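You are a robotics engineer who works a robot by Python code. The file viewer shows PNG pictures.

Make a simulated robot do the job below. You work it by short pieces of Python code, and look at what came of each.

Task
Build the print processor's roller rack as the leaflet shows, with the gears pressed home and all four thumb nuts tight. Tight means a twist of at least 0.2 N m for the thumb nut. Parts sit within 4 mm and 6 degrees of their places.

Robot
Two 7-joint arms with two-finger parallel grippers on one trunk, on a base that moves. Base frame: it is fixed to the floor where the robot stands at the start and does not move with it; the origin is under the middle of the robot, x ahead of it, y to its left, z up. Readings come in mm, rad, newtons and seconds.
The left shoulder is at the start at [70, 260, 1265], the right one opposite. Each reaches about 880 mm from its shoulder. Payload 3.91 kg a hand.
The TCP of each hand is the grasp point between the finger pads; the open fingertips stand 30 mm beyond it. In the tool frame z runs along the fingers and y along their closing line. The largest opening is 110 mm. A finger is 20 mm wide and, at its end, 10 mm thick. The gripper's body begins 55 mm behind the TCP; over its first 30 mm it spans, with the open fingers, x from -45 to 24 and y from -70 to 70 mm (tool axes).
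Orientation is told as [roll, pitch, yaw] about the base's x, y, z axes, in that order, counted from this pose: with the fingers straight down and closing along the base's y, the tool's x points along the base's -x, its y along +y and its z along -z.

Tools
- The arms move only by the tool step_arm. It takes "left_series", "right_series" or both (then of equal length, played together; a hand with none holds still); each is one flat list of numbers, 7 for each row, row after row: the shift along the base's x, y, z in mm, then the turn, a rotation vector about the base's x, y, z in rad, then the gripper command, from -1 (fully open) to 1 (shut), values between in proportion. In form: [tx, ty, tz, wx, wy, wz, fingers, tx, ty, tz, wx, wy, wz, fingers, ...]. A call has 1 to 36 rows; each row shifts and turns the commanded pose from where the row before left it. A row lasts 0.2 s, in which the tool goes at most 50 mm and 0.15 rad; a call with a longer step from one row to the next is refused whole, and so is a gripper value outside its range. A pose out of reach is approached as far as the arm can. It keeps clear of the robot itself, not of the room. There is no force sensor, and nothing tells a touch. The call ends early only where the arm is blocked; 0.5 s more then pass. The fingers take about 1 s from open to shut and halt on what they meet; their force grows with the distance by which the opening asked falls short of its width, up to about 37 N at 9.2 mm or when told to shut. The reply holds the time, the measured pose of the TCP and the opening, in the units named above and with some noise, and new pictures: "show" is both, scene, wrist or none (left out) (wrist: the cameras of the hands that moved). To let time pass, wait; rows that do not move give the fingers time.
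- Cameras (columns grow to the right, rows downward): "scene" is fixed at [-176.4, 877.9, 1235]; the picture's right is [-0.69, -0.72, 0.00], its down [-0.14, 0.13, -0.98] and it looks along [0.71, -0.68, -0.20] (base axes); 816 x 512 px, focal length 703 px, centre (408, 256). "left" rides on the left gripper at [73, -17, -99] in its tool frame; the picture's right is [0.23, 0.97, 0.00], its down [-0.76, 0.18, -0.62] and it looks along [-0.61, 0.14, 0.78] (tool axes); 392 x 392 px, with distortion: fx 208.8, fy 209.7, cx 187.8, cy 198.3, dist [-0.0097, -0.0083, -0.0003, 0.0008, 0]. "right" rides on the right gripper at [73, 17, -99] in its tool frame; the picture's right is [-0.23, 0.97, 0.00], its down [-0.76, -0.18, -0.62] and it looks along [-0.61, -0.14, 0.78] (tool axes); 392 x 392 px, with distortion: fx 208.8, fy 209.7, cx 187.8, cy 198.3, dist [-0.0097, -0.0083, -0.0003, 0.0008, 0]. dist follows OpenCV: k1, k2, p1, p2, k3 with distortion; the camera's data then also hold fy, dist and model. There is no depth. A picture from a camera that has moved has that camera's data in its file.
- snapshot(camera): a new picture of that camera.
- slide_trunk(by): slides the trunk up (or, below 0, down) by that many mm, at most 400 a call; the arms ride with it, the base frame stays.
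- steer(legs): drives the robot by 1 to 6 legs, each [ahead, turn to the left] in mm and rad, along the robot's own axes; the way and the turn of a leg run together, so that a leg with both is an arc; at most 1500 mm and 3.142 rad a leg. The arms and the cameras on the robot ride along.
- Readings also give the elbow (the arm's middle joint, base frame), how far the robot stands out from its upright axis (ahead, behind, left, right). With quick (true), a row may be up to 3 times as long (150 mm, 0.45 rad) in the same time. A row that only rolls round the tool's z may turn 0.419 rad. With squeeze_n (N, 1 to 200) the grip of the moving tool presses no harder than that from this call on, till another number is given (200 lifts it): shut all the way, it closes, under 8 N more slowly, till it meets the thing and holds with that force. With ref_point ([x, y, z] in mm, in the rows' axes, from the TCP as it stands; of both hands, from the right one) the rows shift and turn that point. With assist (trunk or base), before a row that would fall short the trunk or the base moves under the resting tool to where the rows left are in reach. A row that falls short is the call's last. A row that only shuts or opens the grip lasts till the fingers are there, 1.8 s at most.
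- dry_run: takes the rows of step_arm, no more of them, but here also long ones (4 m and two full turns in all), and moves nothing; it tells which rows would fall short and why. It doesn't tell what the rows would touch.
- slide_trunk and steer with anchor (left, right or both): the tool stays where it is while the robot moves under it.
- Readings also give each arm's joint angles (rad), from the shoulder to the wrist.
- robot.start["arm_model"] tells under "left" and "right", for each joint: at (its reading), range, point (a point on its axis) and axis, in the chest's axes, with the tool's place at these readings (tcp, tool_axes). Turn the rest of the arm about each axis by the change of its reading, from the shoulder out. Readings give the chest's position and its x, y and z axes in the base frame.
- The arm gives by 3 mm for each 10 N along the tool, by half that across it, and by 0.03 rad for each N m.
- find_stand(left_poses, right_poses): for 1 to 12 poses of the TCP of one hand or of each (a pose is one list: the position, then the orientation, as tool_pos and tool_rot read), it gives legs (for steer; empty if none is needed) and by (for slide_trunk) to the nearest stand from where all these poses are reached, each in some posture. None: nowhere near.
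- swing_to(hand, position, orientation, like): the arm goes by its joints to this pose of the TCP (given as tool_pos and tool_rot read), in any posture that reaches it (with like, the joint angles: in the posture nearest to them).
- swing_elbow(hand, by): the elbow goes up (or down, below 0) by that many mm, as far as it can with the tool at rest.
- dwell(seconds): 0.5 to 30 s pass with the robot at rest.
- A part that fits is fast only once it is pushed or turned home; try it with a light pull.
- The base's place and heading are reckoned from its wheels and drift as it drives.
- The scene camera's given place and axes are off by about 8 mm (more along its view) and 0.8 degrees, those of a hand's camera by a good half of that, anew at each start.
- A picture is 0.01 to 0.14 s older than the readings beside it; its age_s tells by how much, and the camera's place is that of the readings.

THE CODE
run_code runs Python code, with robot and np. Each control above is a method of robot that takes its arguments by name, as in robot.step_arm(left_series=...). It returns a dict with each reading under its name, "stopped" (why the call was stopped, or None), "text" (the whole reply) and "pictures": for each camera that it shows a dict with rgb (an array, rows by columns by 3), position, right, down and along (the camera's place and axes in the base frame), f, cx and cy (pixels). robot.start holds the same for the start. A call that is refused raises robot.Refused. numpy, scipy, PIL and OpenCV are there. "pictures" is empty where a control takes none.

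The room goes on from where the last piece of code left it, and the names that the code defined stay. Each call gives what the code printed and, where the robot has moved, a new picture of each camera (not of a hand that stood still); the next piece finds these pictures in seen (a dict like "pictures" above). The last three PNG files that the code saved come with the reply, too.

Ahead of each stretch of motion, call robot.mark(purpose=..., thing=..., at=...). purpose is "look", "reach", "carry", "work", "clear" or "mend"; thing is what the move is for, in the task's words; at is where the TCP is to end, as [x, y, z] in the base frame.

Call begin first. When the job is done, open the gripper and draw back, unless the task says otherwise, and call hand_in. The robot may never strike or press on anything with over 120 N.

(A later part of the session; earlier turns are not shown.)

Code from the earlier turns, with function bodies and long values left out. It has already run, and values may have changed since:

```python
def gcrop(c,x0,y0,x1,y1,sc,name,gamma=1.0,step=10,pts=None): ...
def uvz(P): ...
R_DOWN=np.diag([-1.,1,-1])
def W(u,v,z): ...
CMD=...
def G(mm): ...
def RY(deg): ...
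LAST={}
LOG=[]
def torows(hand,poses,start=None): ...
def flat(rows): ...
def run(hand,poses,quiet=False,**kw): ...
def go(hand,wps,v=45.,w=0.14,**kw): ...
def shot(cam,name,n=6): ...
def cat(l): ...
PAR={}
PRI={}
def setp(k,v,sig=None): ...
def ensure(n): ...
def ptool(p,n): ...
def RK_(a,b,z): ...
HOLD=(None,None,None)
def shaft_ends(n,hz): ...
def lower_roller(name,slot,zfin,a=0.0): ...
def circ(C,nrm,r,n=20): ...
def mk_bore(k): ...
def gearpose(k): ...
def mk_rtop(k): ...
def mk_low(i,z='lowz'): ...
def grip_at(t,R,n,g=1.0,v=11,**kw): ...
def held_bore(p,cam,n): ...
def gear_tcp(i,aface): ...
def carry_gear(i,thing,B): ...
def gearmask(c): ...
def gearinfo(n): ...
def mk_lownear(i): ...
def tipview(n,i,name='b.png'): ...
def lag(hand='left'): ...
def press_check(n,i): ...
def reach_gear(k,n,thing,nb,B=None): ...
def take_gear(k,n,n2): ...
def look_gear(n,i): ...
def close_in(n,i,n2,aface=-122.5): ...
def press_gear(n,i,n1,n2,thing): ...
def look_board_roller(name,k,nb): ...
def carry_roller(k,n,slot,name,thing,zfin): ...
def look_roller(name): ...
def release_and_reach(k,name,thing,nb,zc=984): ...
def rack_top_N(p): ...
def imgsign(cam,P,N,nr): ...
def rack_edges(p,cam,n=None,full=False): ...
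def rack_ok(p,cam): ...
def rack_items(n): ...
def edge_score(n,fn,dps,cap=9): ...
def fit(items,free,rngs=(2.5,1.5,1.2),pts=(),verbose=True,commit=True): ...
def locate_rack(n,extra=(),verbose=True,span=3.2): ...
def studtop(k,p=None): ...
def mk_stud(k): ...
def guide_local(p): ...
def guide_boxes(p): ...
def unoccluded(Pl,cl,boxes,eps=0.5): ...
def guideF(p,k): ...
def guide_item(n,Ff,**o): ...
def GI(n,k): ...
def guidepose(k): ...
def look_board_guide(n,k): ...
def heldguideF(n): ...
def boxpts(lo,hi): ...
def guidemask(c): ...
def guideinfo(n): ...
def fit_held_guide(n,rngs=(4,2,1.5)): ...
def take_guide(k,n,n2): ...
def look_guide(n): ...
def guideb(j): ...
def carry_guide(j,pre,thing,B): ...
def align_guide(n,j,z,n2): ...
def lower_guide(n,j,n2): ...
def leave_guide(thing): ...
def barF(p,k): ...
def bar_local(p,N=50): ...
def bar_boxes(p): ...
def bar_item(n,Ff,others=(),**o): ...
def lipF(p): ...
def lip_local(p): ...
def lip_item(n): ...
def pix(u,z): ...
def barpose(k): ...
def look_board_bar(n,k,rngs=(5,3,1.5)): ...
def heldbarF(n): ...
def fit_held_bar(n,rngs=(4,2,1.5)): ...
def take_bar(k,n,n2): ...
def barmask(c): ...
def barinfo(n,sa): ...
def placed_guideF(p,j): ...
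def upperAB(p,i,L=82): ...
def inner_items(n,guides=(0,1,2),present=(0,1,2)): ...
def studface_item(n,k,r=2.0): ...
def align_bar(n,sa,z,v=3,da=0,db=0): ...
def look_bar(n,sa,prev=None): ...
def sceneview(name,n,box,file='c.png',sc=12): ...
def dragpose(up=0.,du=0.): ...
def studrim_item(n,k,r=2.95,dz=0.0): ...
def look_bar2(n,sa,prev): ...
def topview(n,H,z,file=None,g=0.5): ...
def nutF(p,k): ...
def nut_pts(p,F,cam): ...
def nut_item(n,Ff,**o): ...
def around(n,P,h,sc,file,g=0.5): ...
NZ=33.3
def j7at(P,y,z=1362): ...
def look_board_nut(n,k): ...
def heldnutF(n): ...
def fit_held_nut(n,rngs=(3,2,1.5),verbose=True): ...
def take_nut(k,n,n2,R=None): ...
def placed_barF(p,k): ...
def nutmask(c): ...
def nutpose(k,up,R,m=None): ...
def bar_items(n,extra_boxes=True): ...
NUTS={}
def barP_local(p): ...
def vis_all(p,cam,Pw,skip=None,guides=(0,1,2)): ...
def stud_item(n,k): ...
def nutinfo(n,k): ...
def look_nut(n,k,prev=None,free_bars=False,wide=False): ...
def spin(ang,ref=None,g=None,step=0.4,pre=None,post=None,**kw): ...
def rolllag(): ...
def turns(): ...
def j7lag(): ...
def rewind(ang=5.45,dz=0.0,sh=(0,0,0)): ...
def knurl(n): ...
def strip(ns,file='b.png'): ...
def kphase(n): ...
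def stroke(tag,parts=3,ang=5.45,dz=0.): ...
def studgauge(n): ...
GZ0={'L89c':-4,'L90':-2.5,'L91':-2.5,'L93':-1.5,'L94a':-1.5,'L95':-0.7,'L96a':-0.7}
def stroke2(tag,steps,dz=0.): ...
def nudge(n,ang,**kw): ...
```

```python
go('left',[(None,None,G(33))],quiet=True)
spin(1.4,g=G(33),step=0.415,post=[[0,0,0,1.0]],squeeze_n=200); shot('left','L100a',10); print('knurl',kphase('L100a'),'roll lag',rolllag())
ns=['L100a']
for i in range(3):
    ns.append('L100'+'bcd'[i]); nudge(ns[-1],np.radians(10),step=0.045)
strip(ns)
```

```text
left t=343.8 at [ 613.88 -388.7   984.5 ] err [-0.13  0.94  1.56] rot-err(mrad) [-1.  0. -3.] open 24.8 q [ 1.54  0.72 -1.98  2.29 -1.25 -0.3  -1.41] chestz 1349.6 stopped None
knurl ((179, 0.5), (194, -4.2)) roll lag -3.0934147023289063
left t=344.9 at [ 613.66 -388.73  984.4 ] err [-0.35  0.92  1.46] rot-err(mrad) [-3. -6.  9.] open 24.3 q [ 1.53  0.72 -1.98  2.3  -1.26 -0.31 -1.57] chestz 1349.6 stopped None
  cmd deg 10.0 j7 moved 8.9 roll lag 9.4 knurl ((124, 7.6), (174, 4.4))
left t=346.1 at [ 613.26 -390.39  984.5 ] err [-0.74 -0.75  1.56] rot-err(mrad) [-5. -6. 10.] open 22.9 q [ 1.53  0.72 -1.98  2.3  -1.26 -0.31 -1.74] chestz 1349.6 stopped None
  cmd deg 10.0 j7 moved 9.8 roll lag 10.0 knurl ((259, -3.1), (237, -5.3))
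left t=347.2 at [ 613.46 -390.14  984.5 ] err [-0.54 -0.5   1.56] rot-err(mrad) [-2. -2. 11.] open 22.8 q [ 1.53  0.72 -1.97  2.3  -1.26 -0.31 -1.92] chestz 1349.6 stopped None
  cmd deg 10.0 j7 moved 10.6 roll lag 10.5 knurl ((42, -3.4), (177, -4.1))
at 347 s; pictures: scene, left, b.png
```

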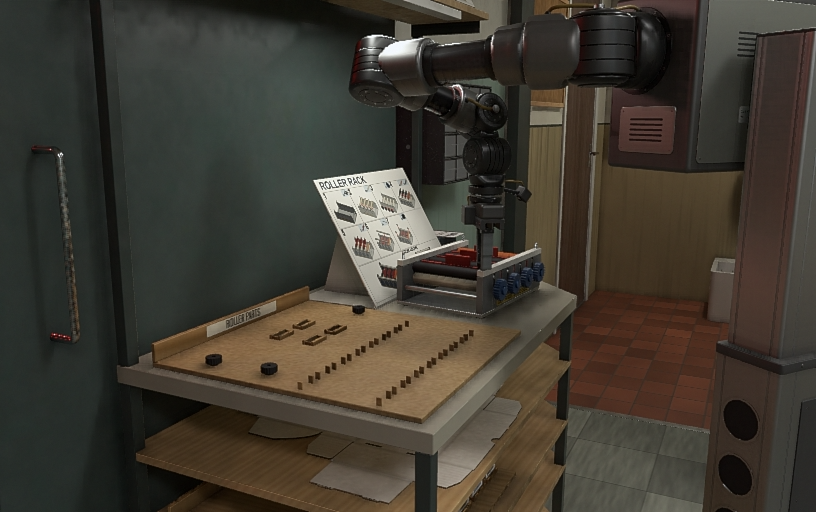

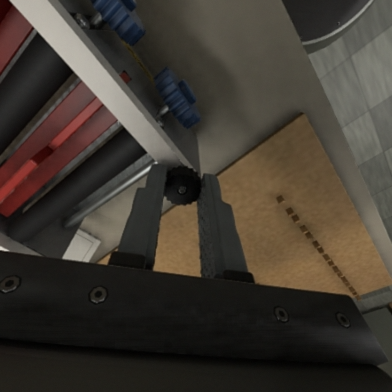

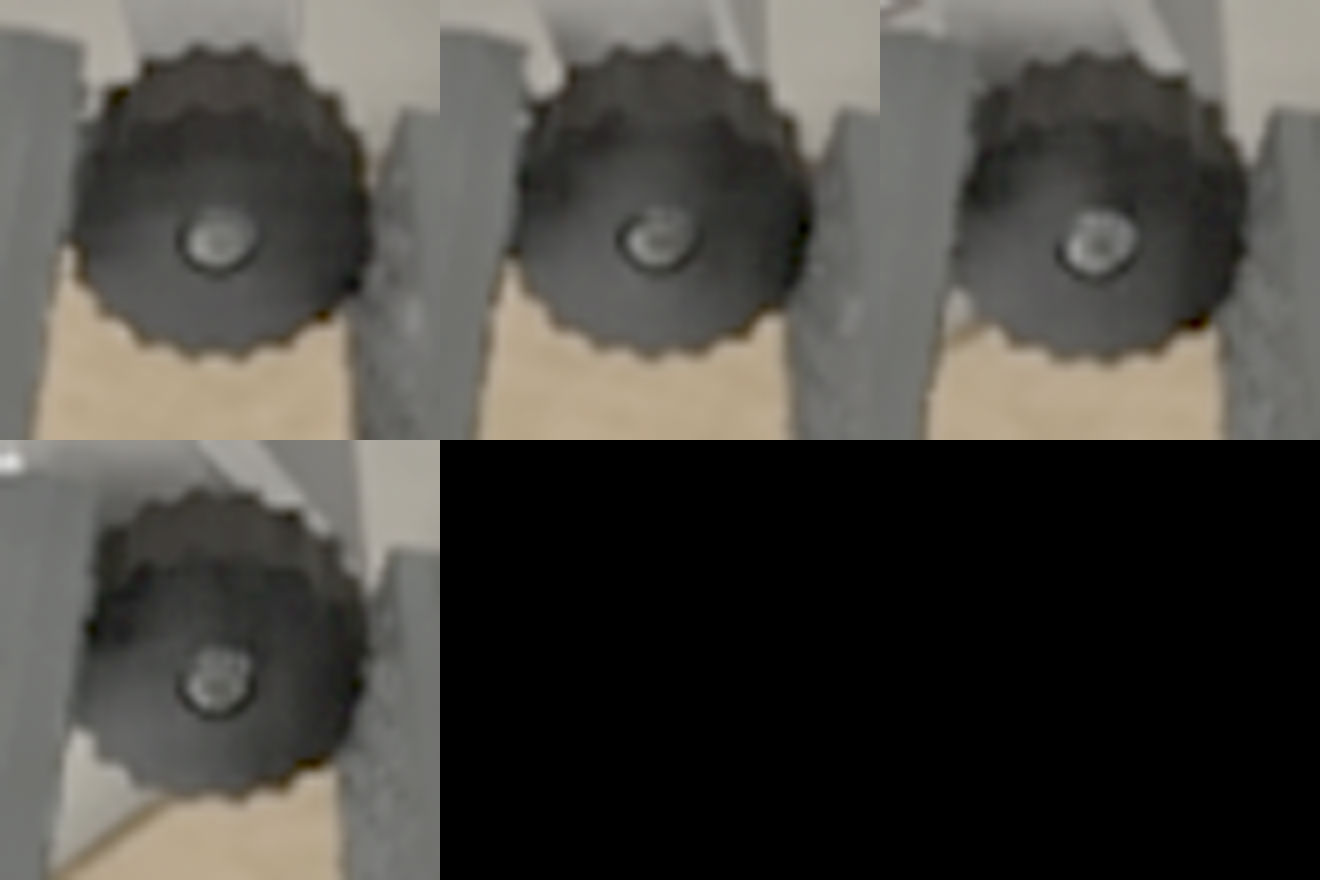

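```python
ns.append('L100e'); nudge(ns[-1],np.radians(10),step=0.045); strip(ns[-3:])
```

```text
left t=348.3 at [ 613.4  -390.02  984.5 ] err [-0.6  -0.37  1.56] rot-err(mrad) [-1. -0. 14.] open 22.8 q [ 1.52  0.72 -1.96  2.3  -1.27 -0.31 -2.09] chestz 1349.6 stopped None
  cmd deg 10.0 j7 moved 9.9 roll lag 14.0 knurl ((185, -0.4), (310, -4.8))
at 348 s; pictures: scene, left, b.png
```

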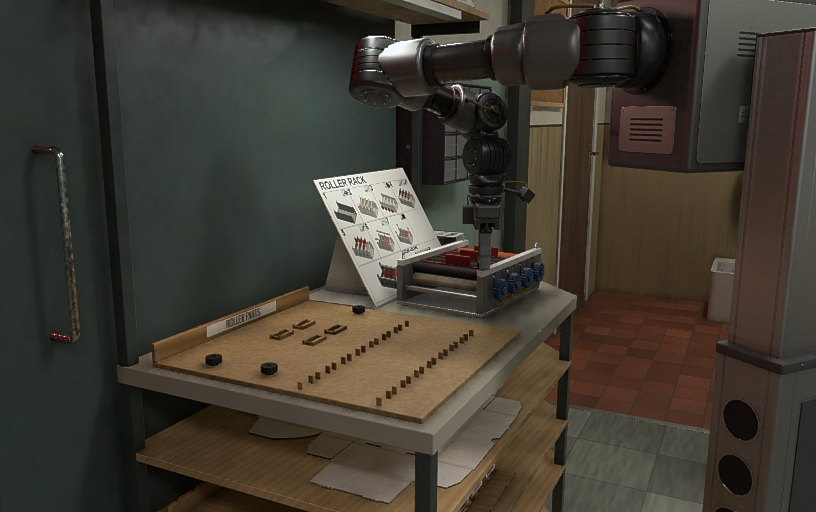

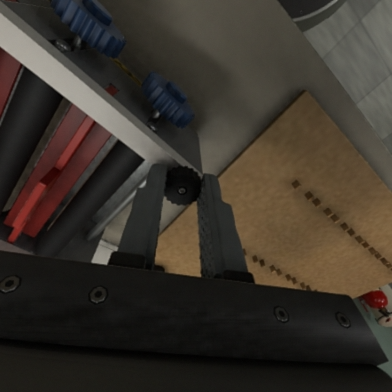

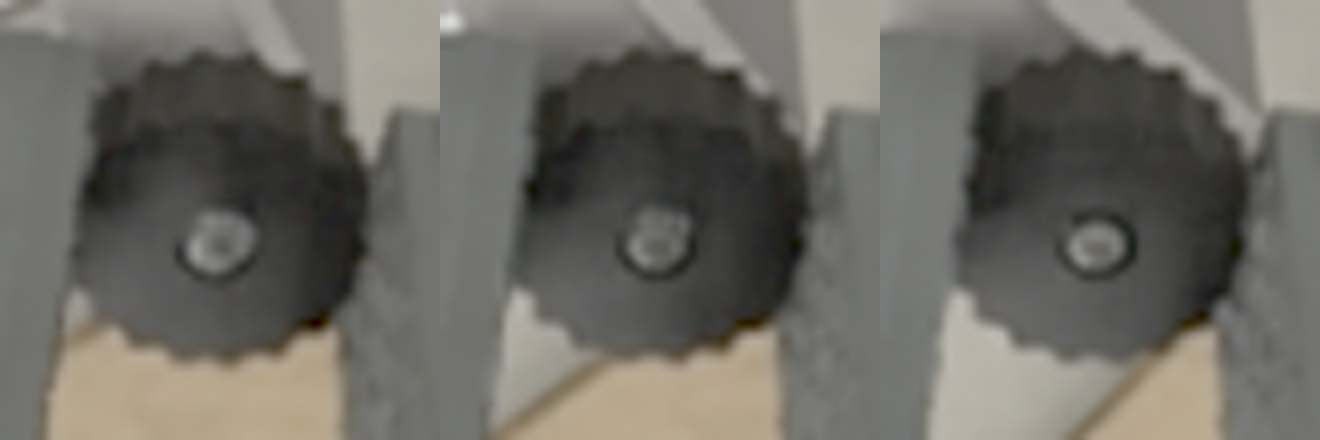

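```python
NUTS['NL']=0
def cyaw():
    """commanded yaw (table frame), unwrapped with the help of the last wrist joint"""
    y=np.degrees(np.arctan2(*((CMD['left']['R']@R_DOWN.T)[[1,0],0])))-20; est=np.degrees(LAST['r']['left_joint angles'][6])-185
    return y+360*round((est-y)/360)
def leave_nut(thing,up=28):
    p=CMD['left']['p'].copy(); robot.mark(purpose='clear',thing=thing,at=list(p+[0,0,up]))
    go('left',[(None,None,G(34)),(p+[0,0,10],None,G(36),10),(p+[0,0,up],None,G(38),20)],quiet=True)
def flight(pts,y1,v=45,w=0.33):
    """rows along the corner points, with the yaw spread evenly over the way"""
    p=CMD['left']['p']; y0=cyaw(); P=np.vstack([p]+list(pts)); s=np.r_[0,np.cumsum(np.linalg.norm(np.diff(P,axis=0),axis=1))]
    n=int(np.ceil(max(s[-1]/v,abs(np.radians(y1-y0))/w)))+1
    u=np.r_[0.5,np.ones(n-2),0.5].cumsum(); u/=u[-1]
    return [(np.array([np.interp(x*s[-1],s,P[:,k]) for k in range(3)]),RY(y0+(y1-y0)*x),CMD['left']['g']) for x in u]
def fly(pts,y1,**kw):
    poses=flight(pts,y1,**kw); rows=torows('left',poses); txt=robot.dry_run(left_series=flat(rows))['text']; print(len(rows),txt); assert 'every row' in txt
    q=max(abs(r[5]) for r in rows)>0.149
    return run('left',poses,quiet=True,**({'quick':True} if q else {}))
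print(cyaw())
t=nutF(PAR,'ND')[0]+[0,0,NZ]; BB=W(-1.0,0.3,1.0)
leave_nut('first thumb nut')
robot.mark(purpose='reach',thing='second thumb nut',at=list(t))
fly([W(700,-335,1010),W(800,-288,985),t+[0,0,52]-BB],-100)
go('left',[(t+[0,0,32]-BB,None,None,20),(t+[0,0,20]-BB,None,None,12),HOLD]); look_board_nut('L101','ND')
S=shot('scene','S17',10); gcrop(S,385,215,555,315,8,'c.png',0.7,20)
```

```text
-336.0563307303765
14 every row is in reach
left t=354.0 at [ 836.07 -276.74  912.9 ] err [-0.33  0.67  2.3 ] rot-err(mrad) [ 3.  4. -5.] open 38.1 q [ 1.32  1.02 -1.85  1.47 -1.07 -0.08  0.92] chestz 1356.2 stopped None
NDu=835.16(0.08) NDv=-277.86(0.09)
rms [('L101', 96, 0.5)] pts 
tool-target [ 0.58  1.33 21.46]
at 354 s; pictures: scene, left, a.png, c.png
```

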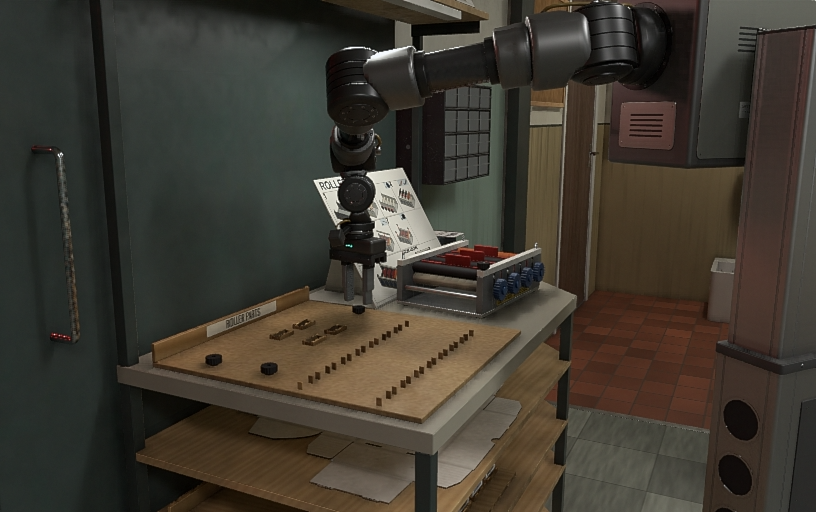

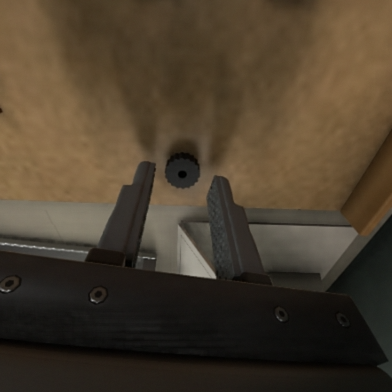

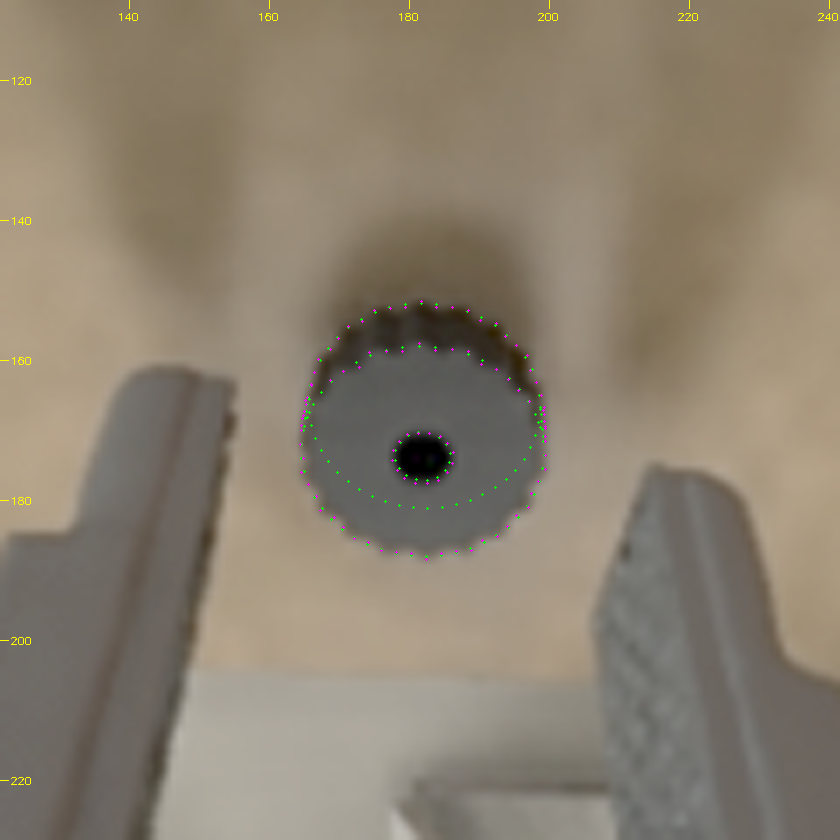

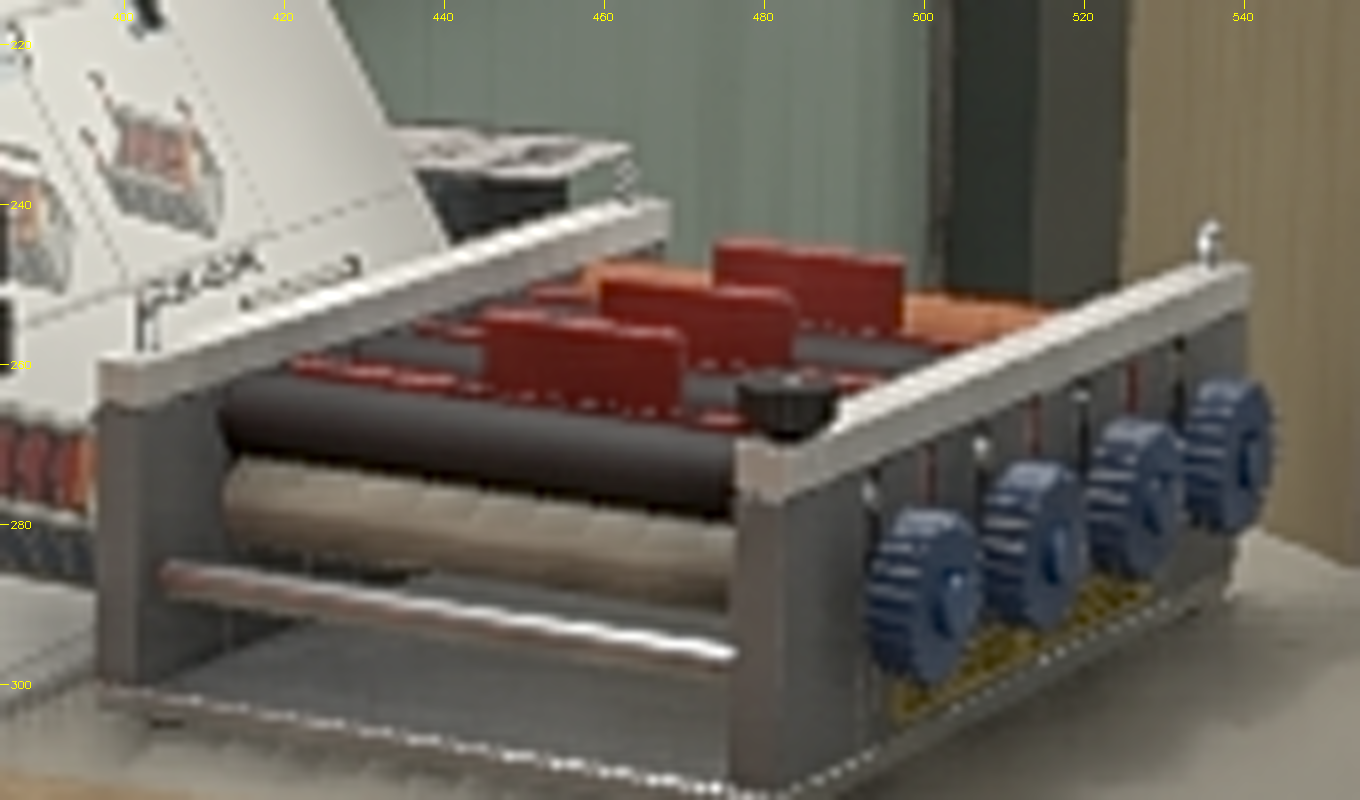

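```python
def take_nut(k,n,n2,R=None):
    t=nutF(PAR,k)[0]+[0,0,NZ]; grip_at(t,R,n,v=10,squeeze_n=30)
    c=shot('left',n2); ensure(n2); tt,RR=ptool(PAR,n2); q=RR.T@(nutF(PAR,k)[0]-tt); print('expected',q)
    for kk,v,sg in [('mx',q[0],1.5),('my',0,0.3),('mz',q[2],0.6)]: setp(kk,v,sg)
    fit_held_nut(n2,(4,2.5,1.5)); around(n2,heldnutF(n2)(PAR)[0]+[0,0,8],60,7,'a.png')
take_nut('ND','L101','L102')
```

```text
left t=356.4 at [ 836.58 -276.5   891.  ] err [0.49 1.54 1.81] rot-err(mrad) [ 3.  6. -5.] open 23.1 q [ 1.28  0.99 -1.85  1.42 -1.03 -0.08  0.9 ] chestz 1356.7 stopped None
grip offset [ 1.09  1.57 -0.44]
expected [-1.15 -0.68 33.04]
mx=-0.45(0.30) my=-0.08(0.13) mz=33.35(0.45)
rms [('L102', 57, 0.6)] pts
at 356 s; pictures: scene, left, a.png
```

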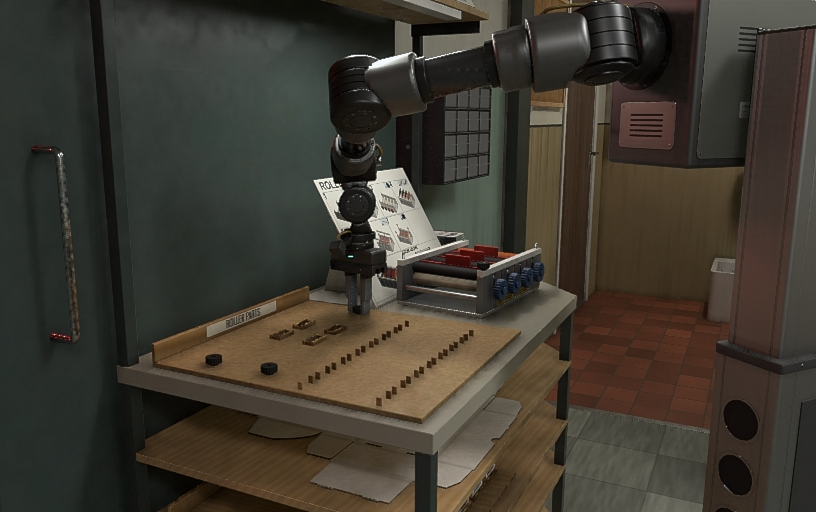

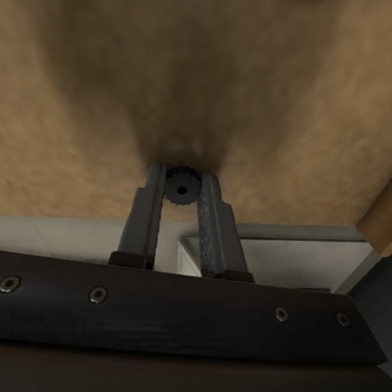

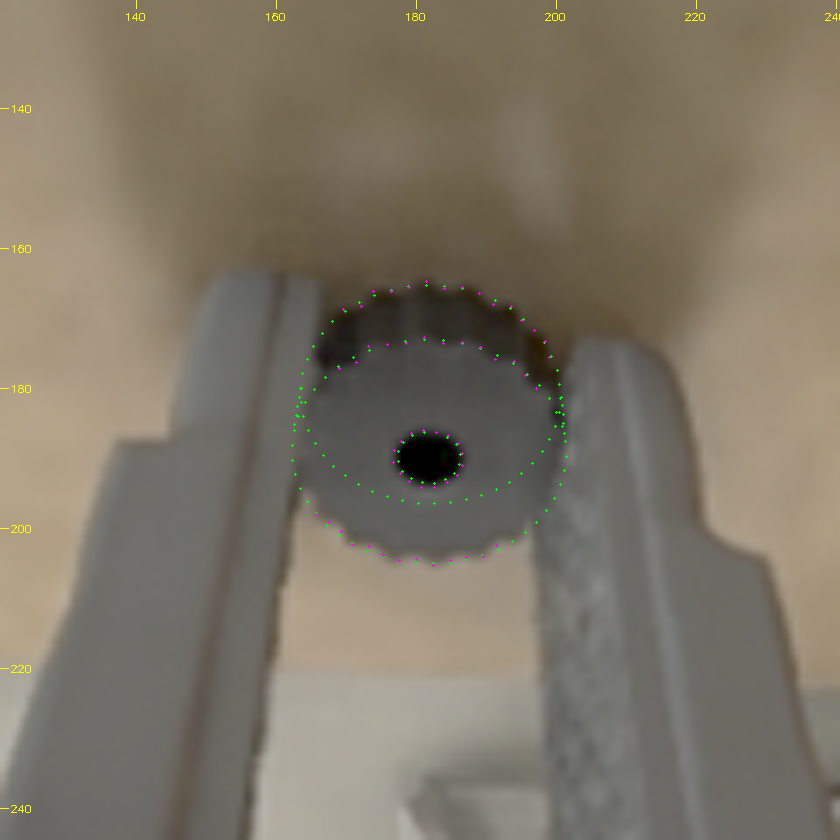

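```python
def carry_nut(k,thing,pts,yaw,BB,n,up=16):
    R=RY(yaw); p=CMD['left']['p'].copy()
    robot.mark(purpose='carry',thing=thing,at=list(nutpose(k,-9.5,R)))
    go('left',[(p+[0,0,10],None,None,10)],quiet=True)
    fly(pts+[nutpose(k,up+12,R)-BB],yaw,w=0.148)
    go('left',[(nutpose(k,up,R)-BB,None,None,6),HOLD]); print(turns())
    for kk in('PNa','PNb','PFa','PFb'): PRI[kk]=(PAR[kk],0.25)
    return look_nut(n,k,free_bars=True,wide=True)
d=carry_nut('FL','second thumb nut',[W(830,-290,965),W(815,-345,1018)],-18,W(-1.0,0.8,1.2),'L103')
```

```text
11 every row is in reach
left t=360.4 at [ 801.78 -409.84 1011.7 ] err [-0.12 -0.22  0.32] rot-err(mrad) [ 1.  2. -7.] open 23.1 q [ 1.57  0.79 -1.87  1.62 -1.27 -0.01  2.73] chestz 1359.1 stopped None
["left joints allow a turn about the tool's z of: [5.934, -0.175]"]
mx=-0.45(0.32) my=-0.16(0.14) mz=33.44(0.46)
rms [('L103', 50, 0.61)] pts 
L103_tx=-0.87(0.21) L103_ty=-0.55(0.12) L103_tz=0.58(0.24) L103_rx=0.67(1.28) L103_ry=0.07(1.33) L103_rz=0.13(1.00) PNa=-0.32(0.25) PNb=-0.61(0.25) PNy=0.00(2.50) PFa=0.31(0.15) PFb=-1.21(0.15) PFy=1.04(1.33)
rms [('L103', 144, 0.22), ('L103', 38, 0.21), ('L103', 20, 0.14), ('L103', 57, 0.26), ('L103', 16, 0.46), ('L103', 6, 0.33)] pts 
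nut - stud top (rack axes) [-0.46 -1.5  15.66]
at 360 s; pictures: scene, left, a.png, b.png
```

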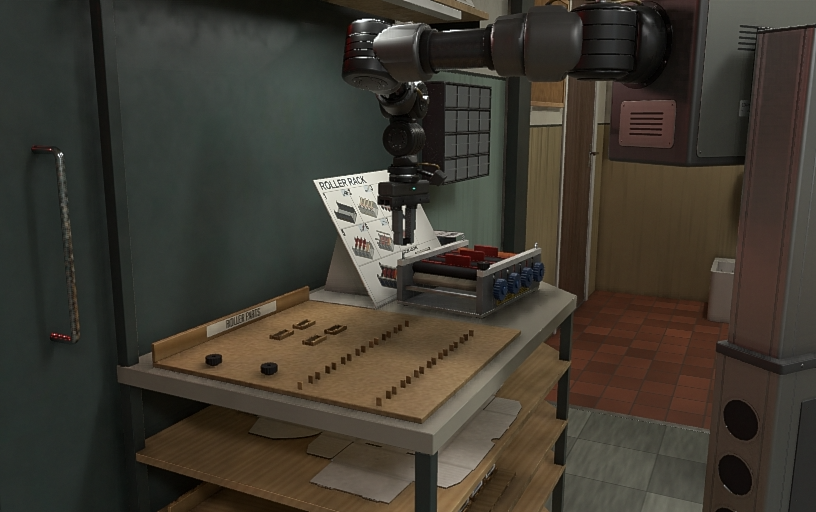

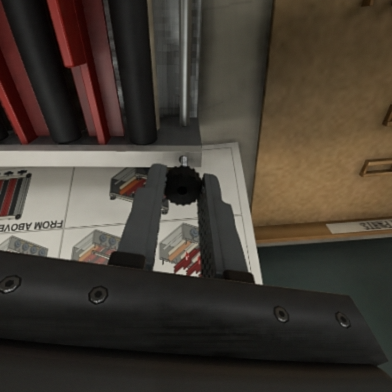

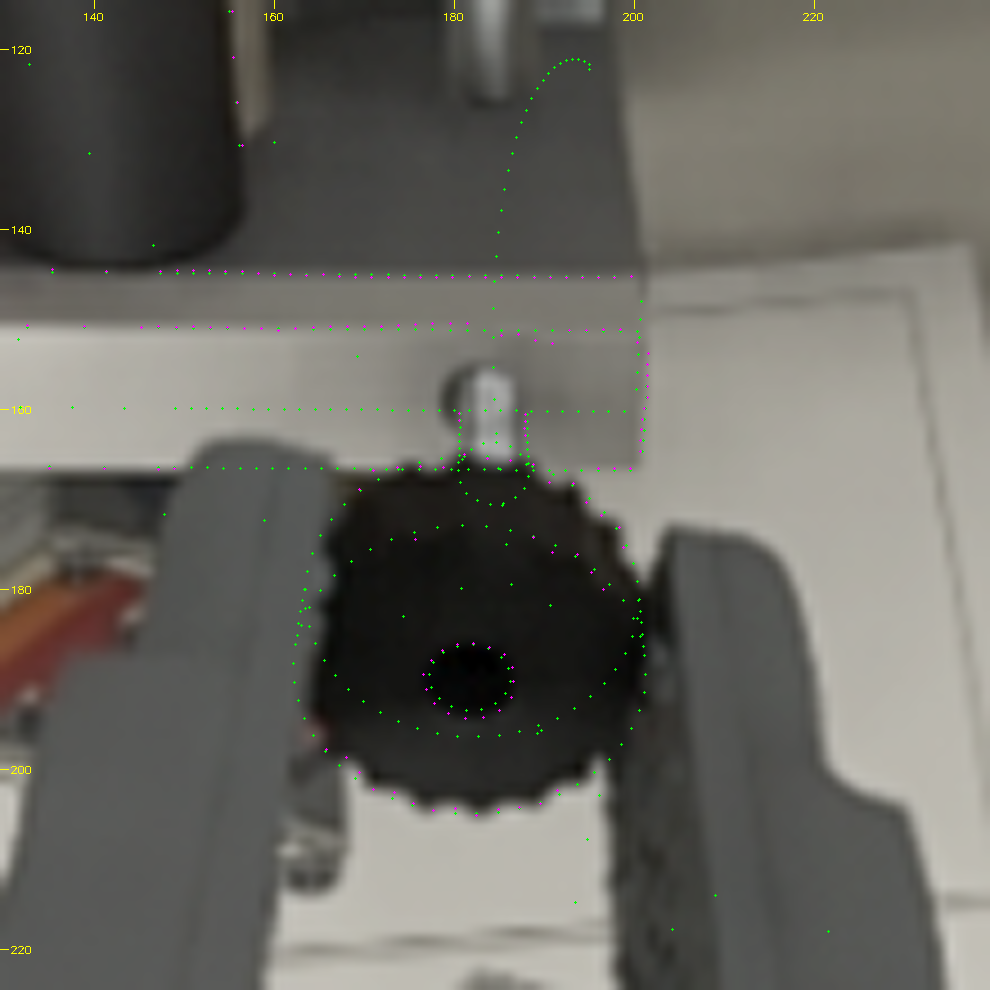

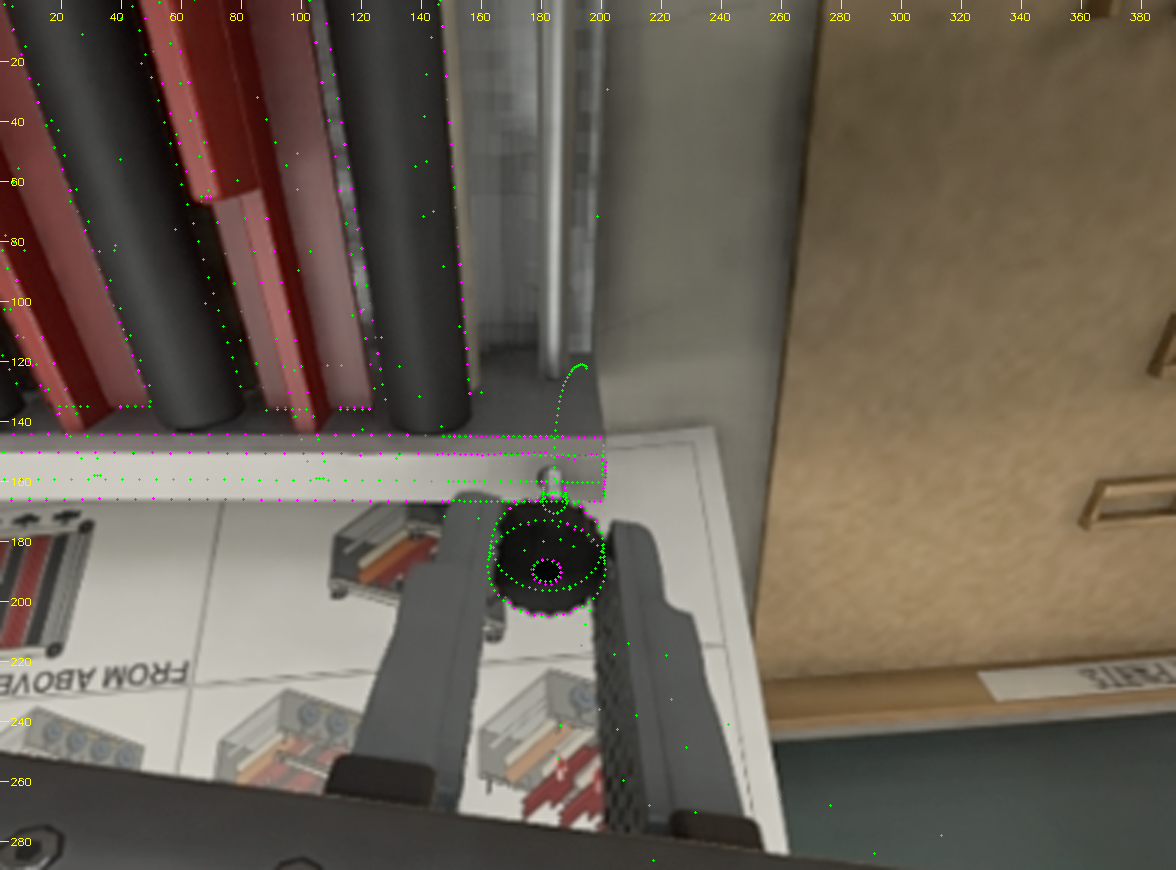

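```python
def approach_nut(d,k,n,up=2.0,bias=-0.4):
    p=CMD['left']['p'].copy(); p1=p-d+[0,0,up]+bias*CMD['left']['R'][:,0]
    go('left',[(p1+[0,0,4],None,None,5),(p1,None,None,2),HOLD]); return look_nut(n,k)
d=approach_nut(d,'FL','L104')
```

```text
left t=361.4 at [ 801.53 -406.13  999.5 ] err [-1.35  2.17  1.78] rot-err(mrad) [ 3.  1. -7.] open 23.1 q [ 1.54  0.79 -1.87  1.61 -1.25 -0.03  2.72] chestz 1359.1 stopped None
mx=-0.39(0.32) my=-0.17(0.14) mz=33.38(0.46)
rms [('L104', 48, 0.69)] pts 
L104_tx=-0.27(0.16) L104_ty=-1.33(0.10) L104_tz=-0.21(0.21) L104_rx=-0.10(1.22) L104_ry=-0.04(1.32) L104_rz=1.23(0.82)
rms [('L104', 134, 0.23), ('L104', 38, 0.23), ('L104', 14, 0.16), ('L104', 56, 0.26), ('L104', 8, 0.63)] pts 
nut - stud top (rack axes) [-1.05  0.57  3.03]
at 361 s; pictures: scene, left, a.png
```

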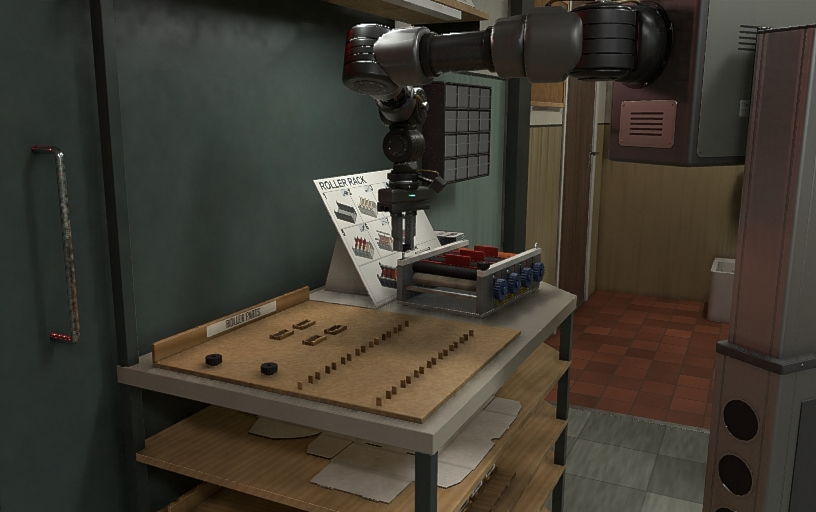

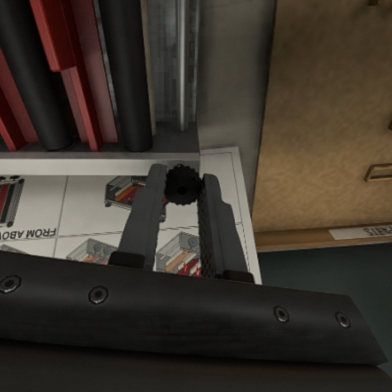

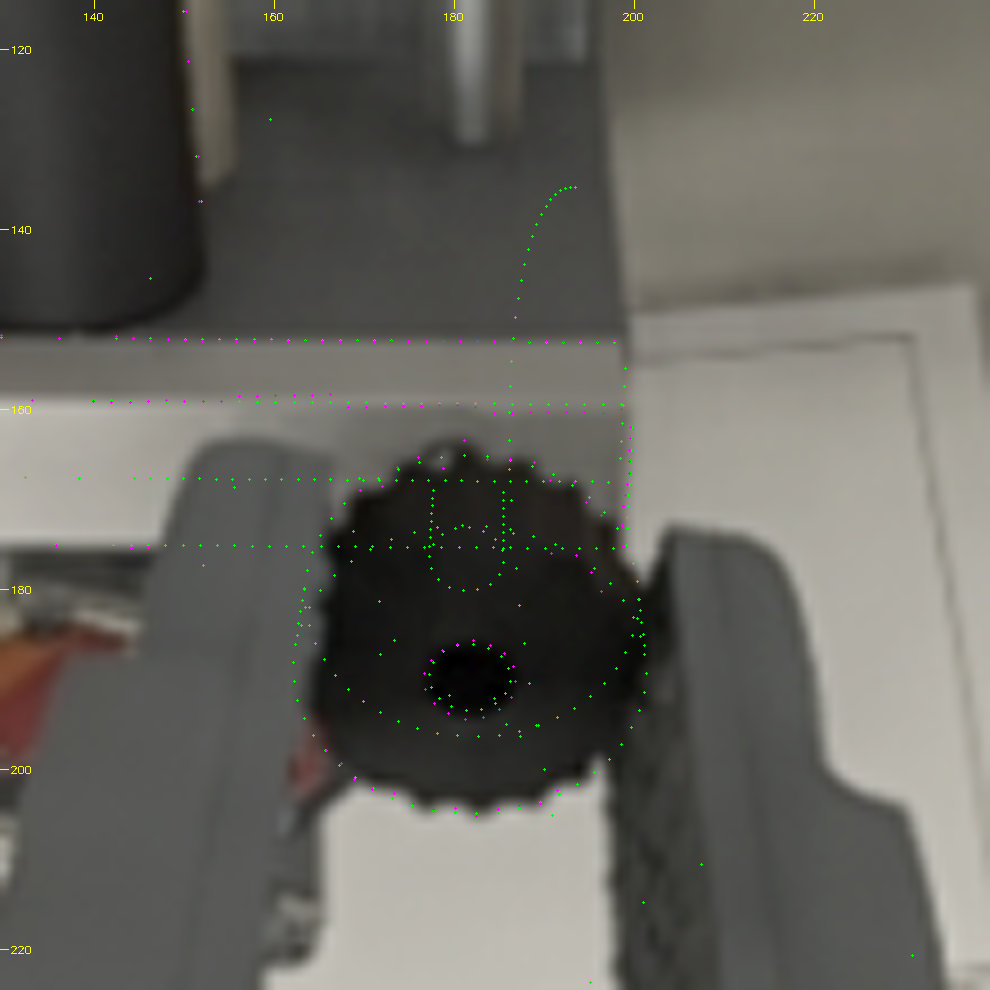

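```python
def slide_on(d,k,n,bias=-0.3):
    p=CMD['left']['p'].copy(); p1=p-d+bias*CMD['left']['R'][:,0]; l0=lag()
    go('left',[(p1+[0,0,1.3],None,None,2.5),(p1+[0,0,-4],None,None,1.8),HOLD],quiet=True); print('lag',l0,lag())
    d=look_nut(n+'a',k)
    if d[2]>-2.2: raise RuntimeError('nut does not enter')
    go('left',[(p1+[0,0,-12.0],None,None,2.7),HOLD]); print('lag',lag()); d=look_nut(n+'b',k); GZ0[n+'b']=-3.6; print('gauge',studgauge(n+'b')); return d
d=slide_on(d,'FL','L105')
```

```text
lag [-1.57  2.02  1.78] [-1.43  1.15  1.31]
mx=-0.37(0.32) my=-0.03(0.14) mz=33.35(0.46)
rms [('L105a', 48, 0.69)] pts 
L105a_tx=-0.28(0.15) L105a_ty=-1.59(0.10) L105a_tz=-0.26(0.20) L105a_rx=-0.13(1.22) L105a_ry=-0.33(1.30) L105a_rz=1.63(0.84)
rms [('L105a', 123, 0.29), ('L105a', 36, 0.29), ('L105a', 12, 0.09), ('L105a', 56, 0.2), ('L105a', 4, 0.31)] pts 
nut - stud top (rack axes) [ 0.72 -0.01 -4.38]
left t=363.6 at [ 801.97 -408.74  987.9 ] err [-2.18  0.33  5.21] rot-err(mrad) [ 0.  0. -8.] open 23.1 q [ 1.57  0.78 -1.94  1.6  -1.21 -0.01  2.72] chestz 1349.5 stopped None
lag [-2.21  0.1   5.21]
mx=-0.53(0.32) my=-0.17(0.14) mz=33.35(0.47)
rms [('L105b', 45, 0.64)] pts 
L105b_tx=-0.25(0.15) L105b_ty=-1.76(0.10) L105b_tz=-1.01(0.20) L105b_rx=0.25(1.23) L105b_ry=-0.27(1.30) L105b_rz=1.33(0.88)
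rms [('L105b', 100, 0.25), ('L105b', 35, 0.24), ('L105b', 9, 0.13), ('L105b', 55, 0.27), ('L105b', 4, 0.31)] pts 
nut - stud top (rack axes) [ 0.56 -0.75 -9.47]
gauge 0.13
at 364 s; pictures: scene, left, a.png
```

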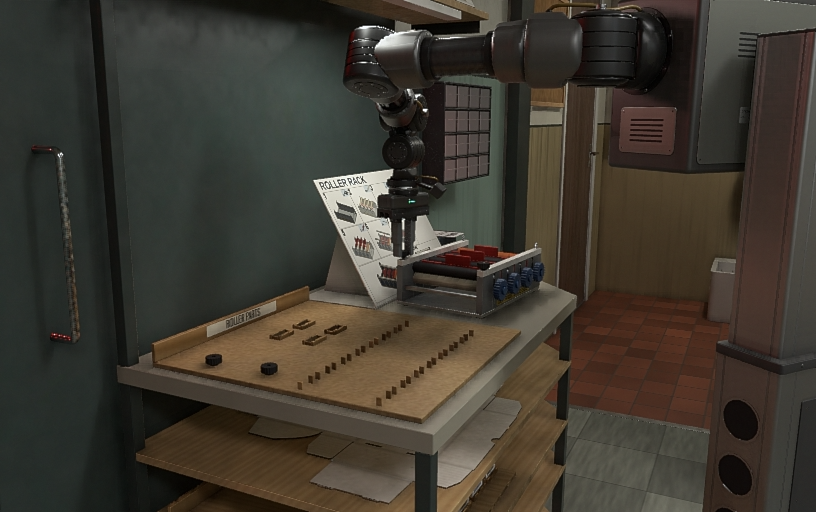

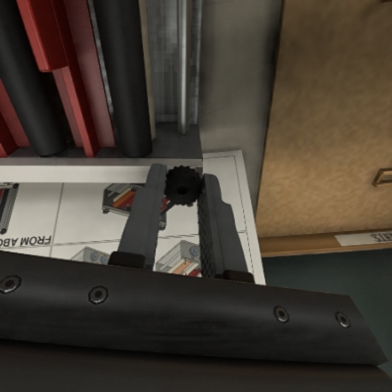

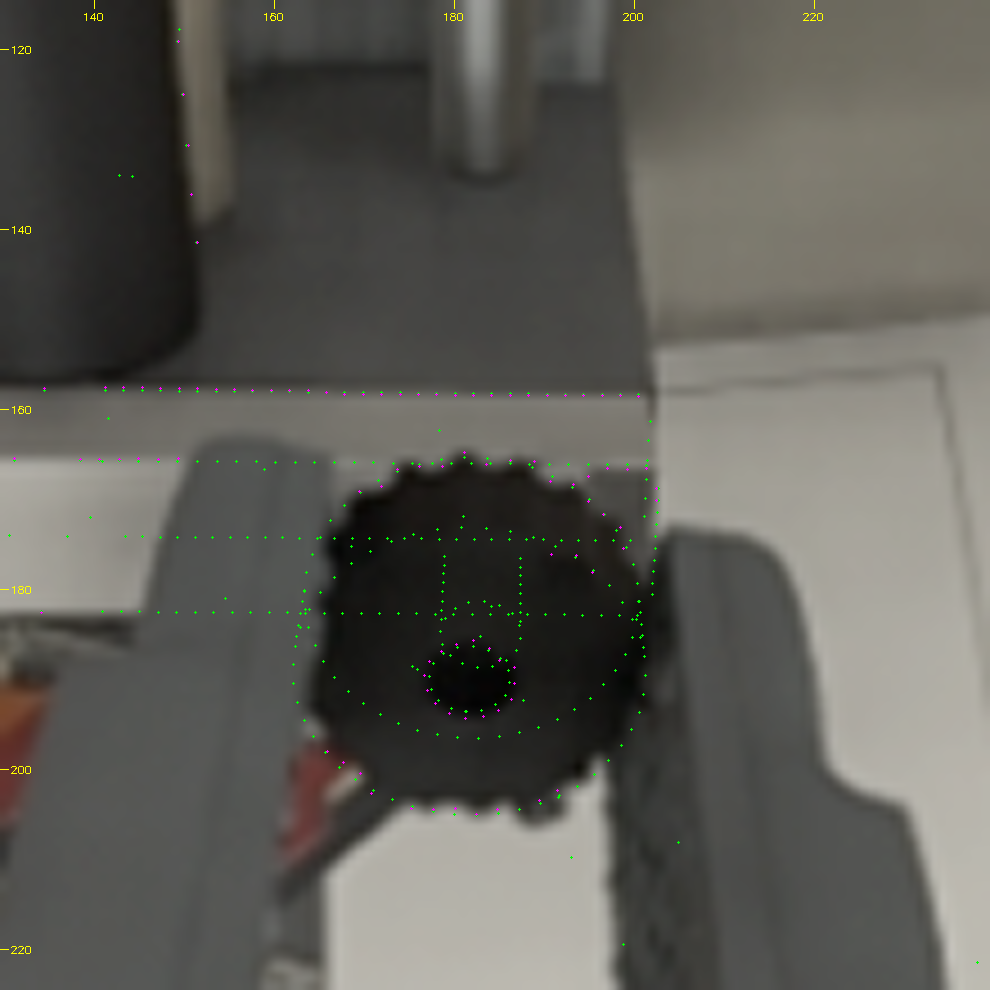

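```python
ST=np.radians(315)
robot.mark(purpose='work',thing='second thumb nut (screw it down)',at=list(RK_(94.8,134.7,12.35+33.3)))
NUTS['FL']=3
spin(-ST,step=0.415); print(lag(),rolllag(),turns())
d=look_nut('L106','FL'); GZ0['L106']=-2.5; print('gauge',studgauge('L106'),kphase('L105b'),kphase('L106'))
```

```text
left t=366.9 at [ 802.92 -408.76  986.3 ] err [-1.23  0.3   3.61] rot-err(mrad) [-2. -1.  1.] open 23.1 q [ 1.74  0.72 -2.24  1.64 -1.    0.09 -2.68] chestz 1343.7 stopped None
[-1.26  0.18  3.61] 0.6952513309143163 ["left joints allow a turn about the tool's z of: [0.349, -5.76]"]
mx=-0.40(0.32) my=-0.24(0.16) mz=33.47(0.46)
rms [('L106', 38, 0.59)] pts 
L106_tx=-0.34(0.16) L106_ty=-1.55(0.10) L106_tz=-0.21(0.29) L106_rx=-1.49(1.40) L106_ry=-0.70(1.45) L106_rz=4.14(0.94)
rms [('L106', 82, 0.27), ('L106', 38, 0.23), ('L106', 4, 0.4), ('L106', 38, 0.9), ('L106', 1, 1.7)] pts 
nut - stud top (rack axes) [  0.96  -0.61 -10.48]
gauge 0.0 ((209, -4.5), (364, 8.9)) ((640, -4.2), (259, 8.6))
at 367 s; pictures: scene, left, a.png
```

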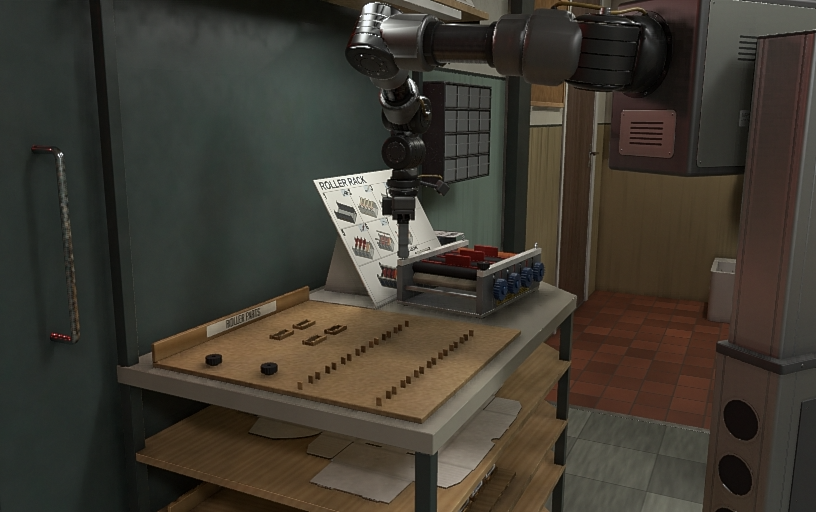

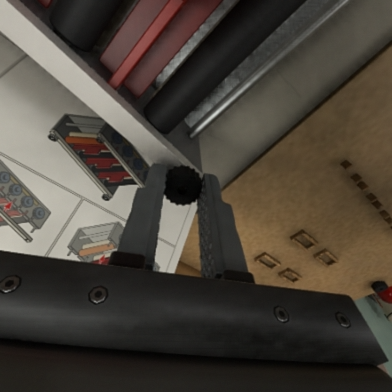

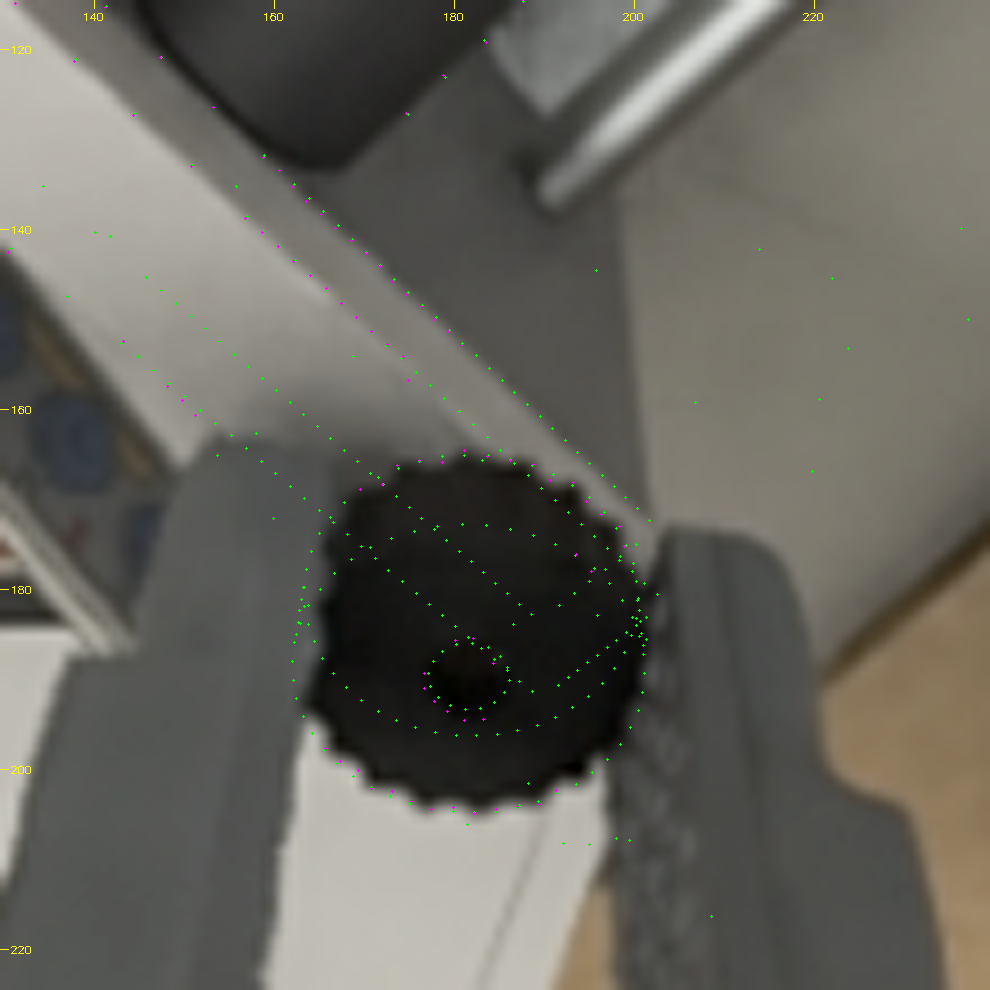

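```python
for h,c,r in LOG[-4:]: print(uvz(np.array(r['left_elbow'])),r['left_joint angles'],r['chest position'][2])
print(max(np.array(r['left_elbow'])[2] for h,c,r in LOG if h=='left'))
S=shot('scene','S18',6); gcrop(S,300,0,560,130,5,'a.png',0.6,20)
```

```text
[ 752.86 -189.31 1339.8 ] [1.543, 0.791, -1.874, 1.606, -1.251, -0.031, 2.719] 1359.1
[ 749.55 -195.77 1336.7 ] [1.529, 0.785, -1.878, 1.587, -1.237, -0.035, 2.707] 1359.1
[ 751.24 -197.55 1336.5 ] [1.571, 0.778, -1.937, 1.6, -1.206, -0.01, 2.724] 1349.5
[ 751.41 -213.15 1372.7 ] [1.738, 0.721, -2.244, 1.642, -1.0, 0.086, -2.681] 1343.7
1446.4
at 367 s; pictures: a.png
```

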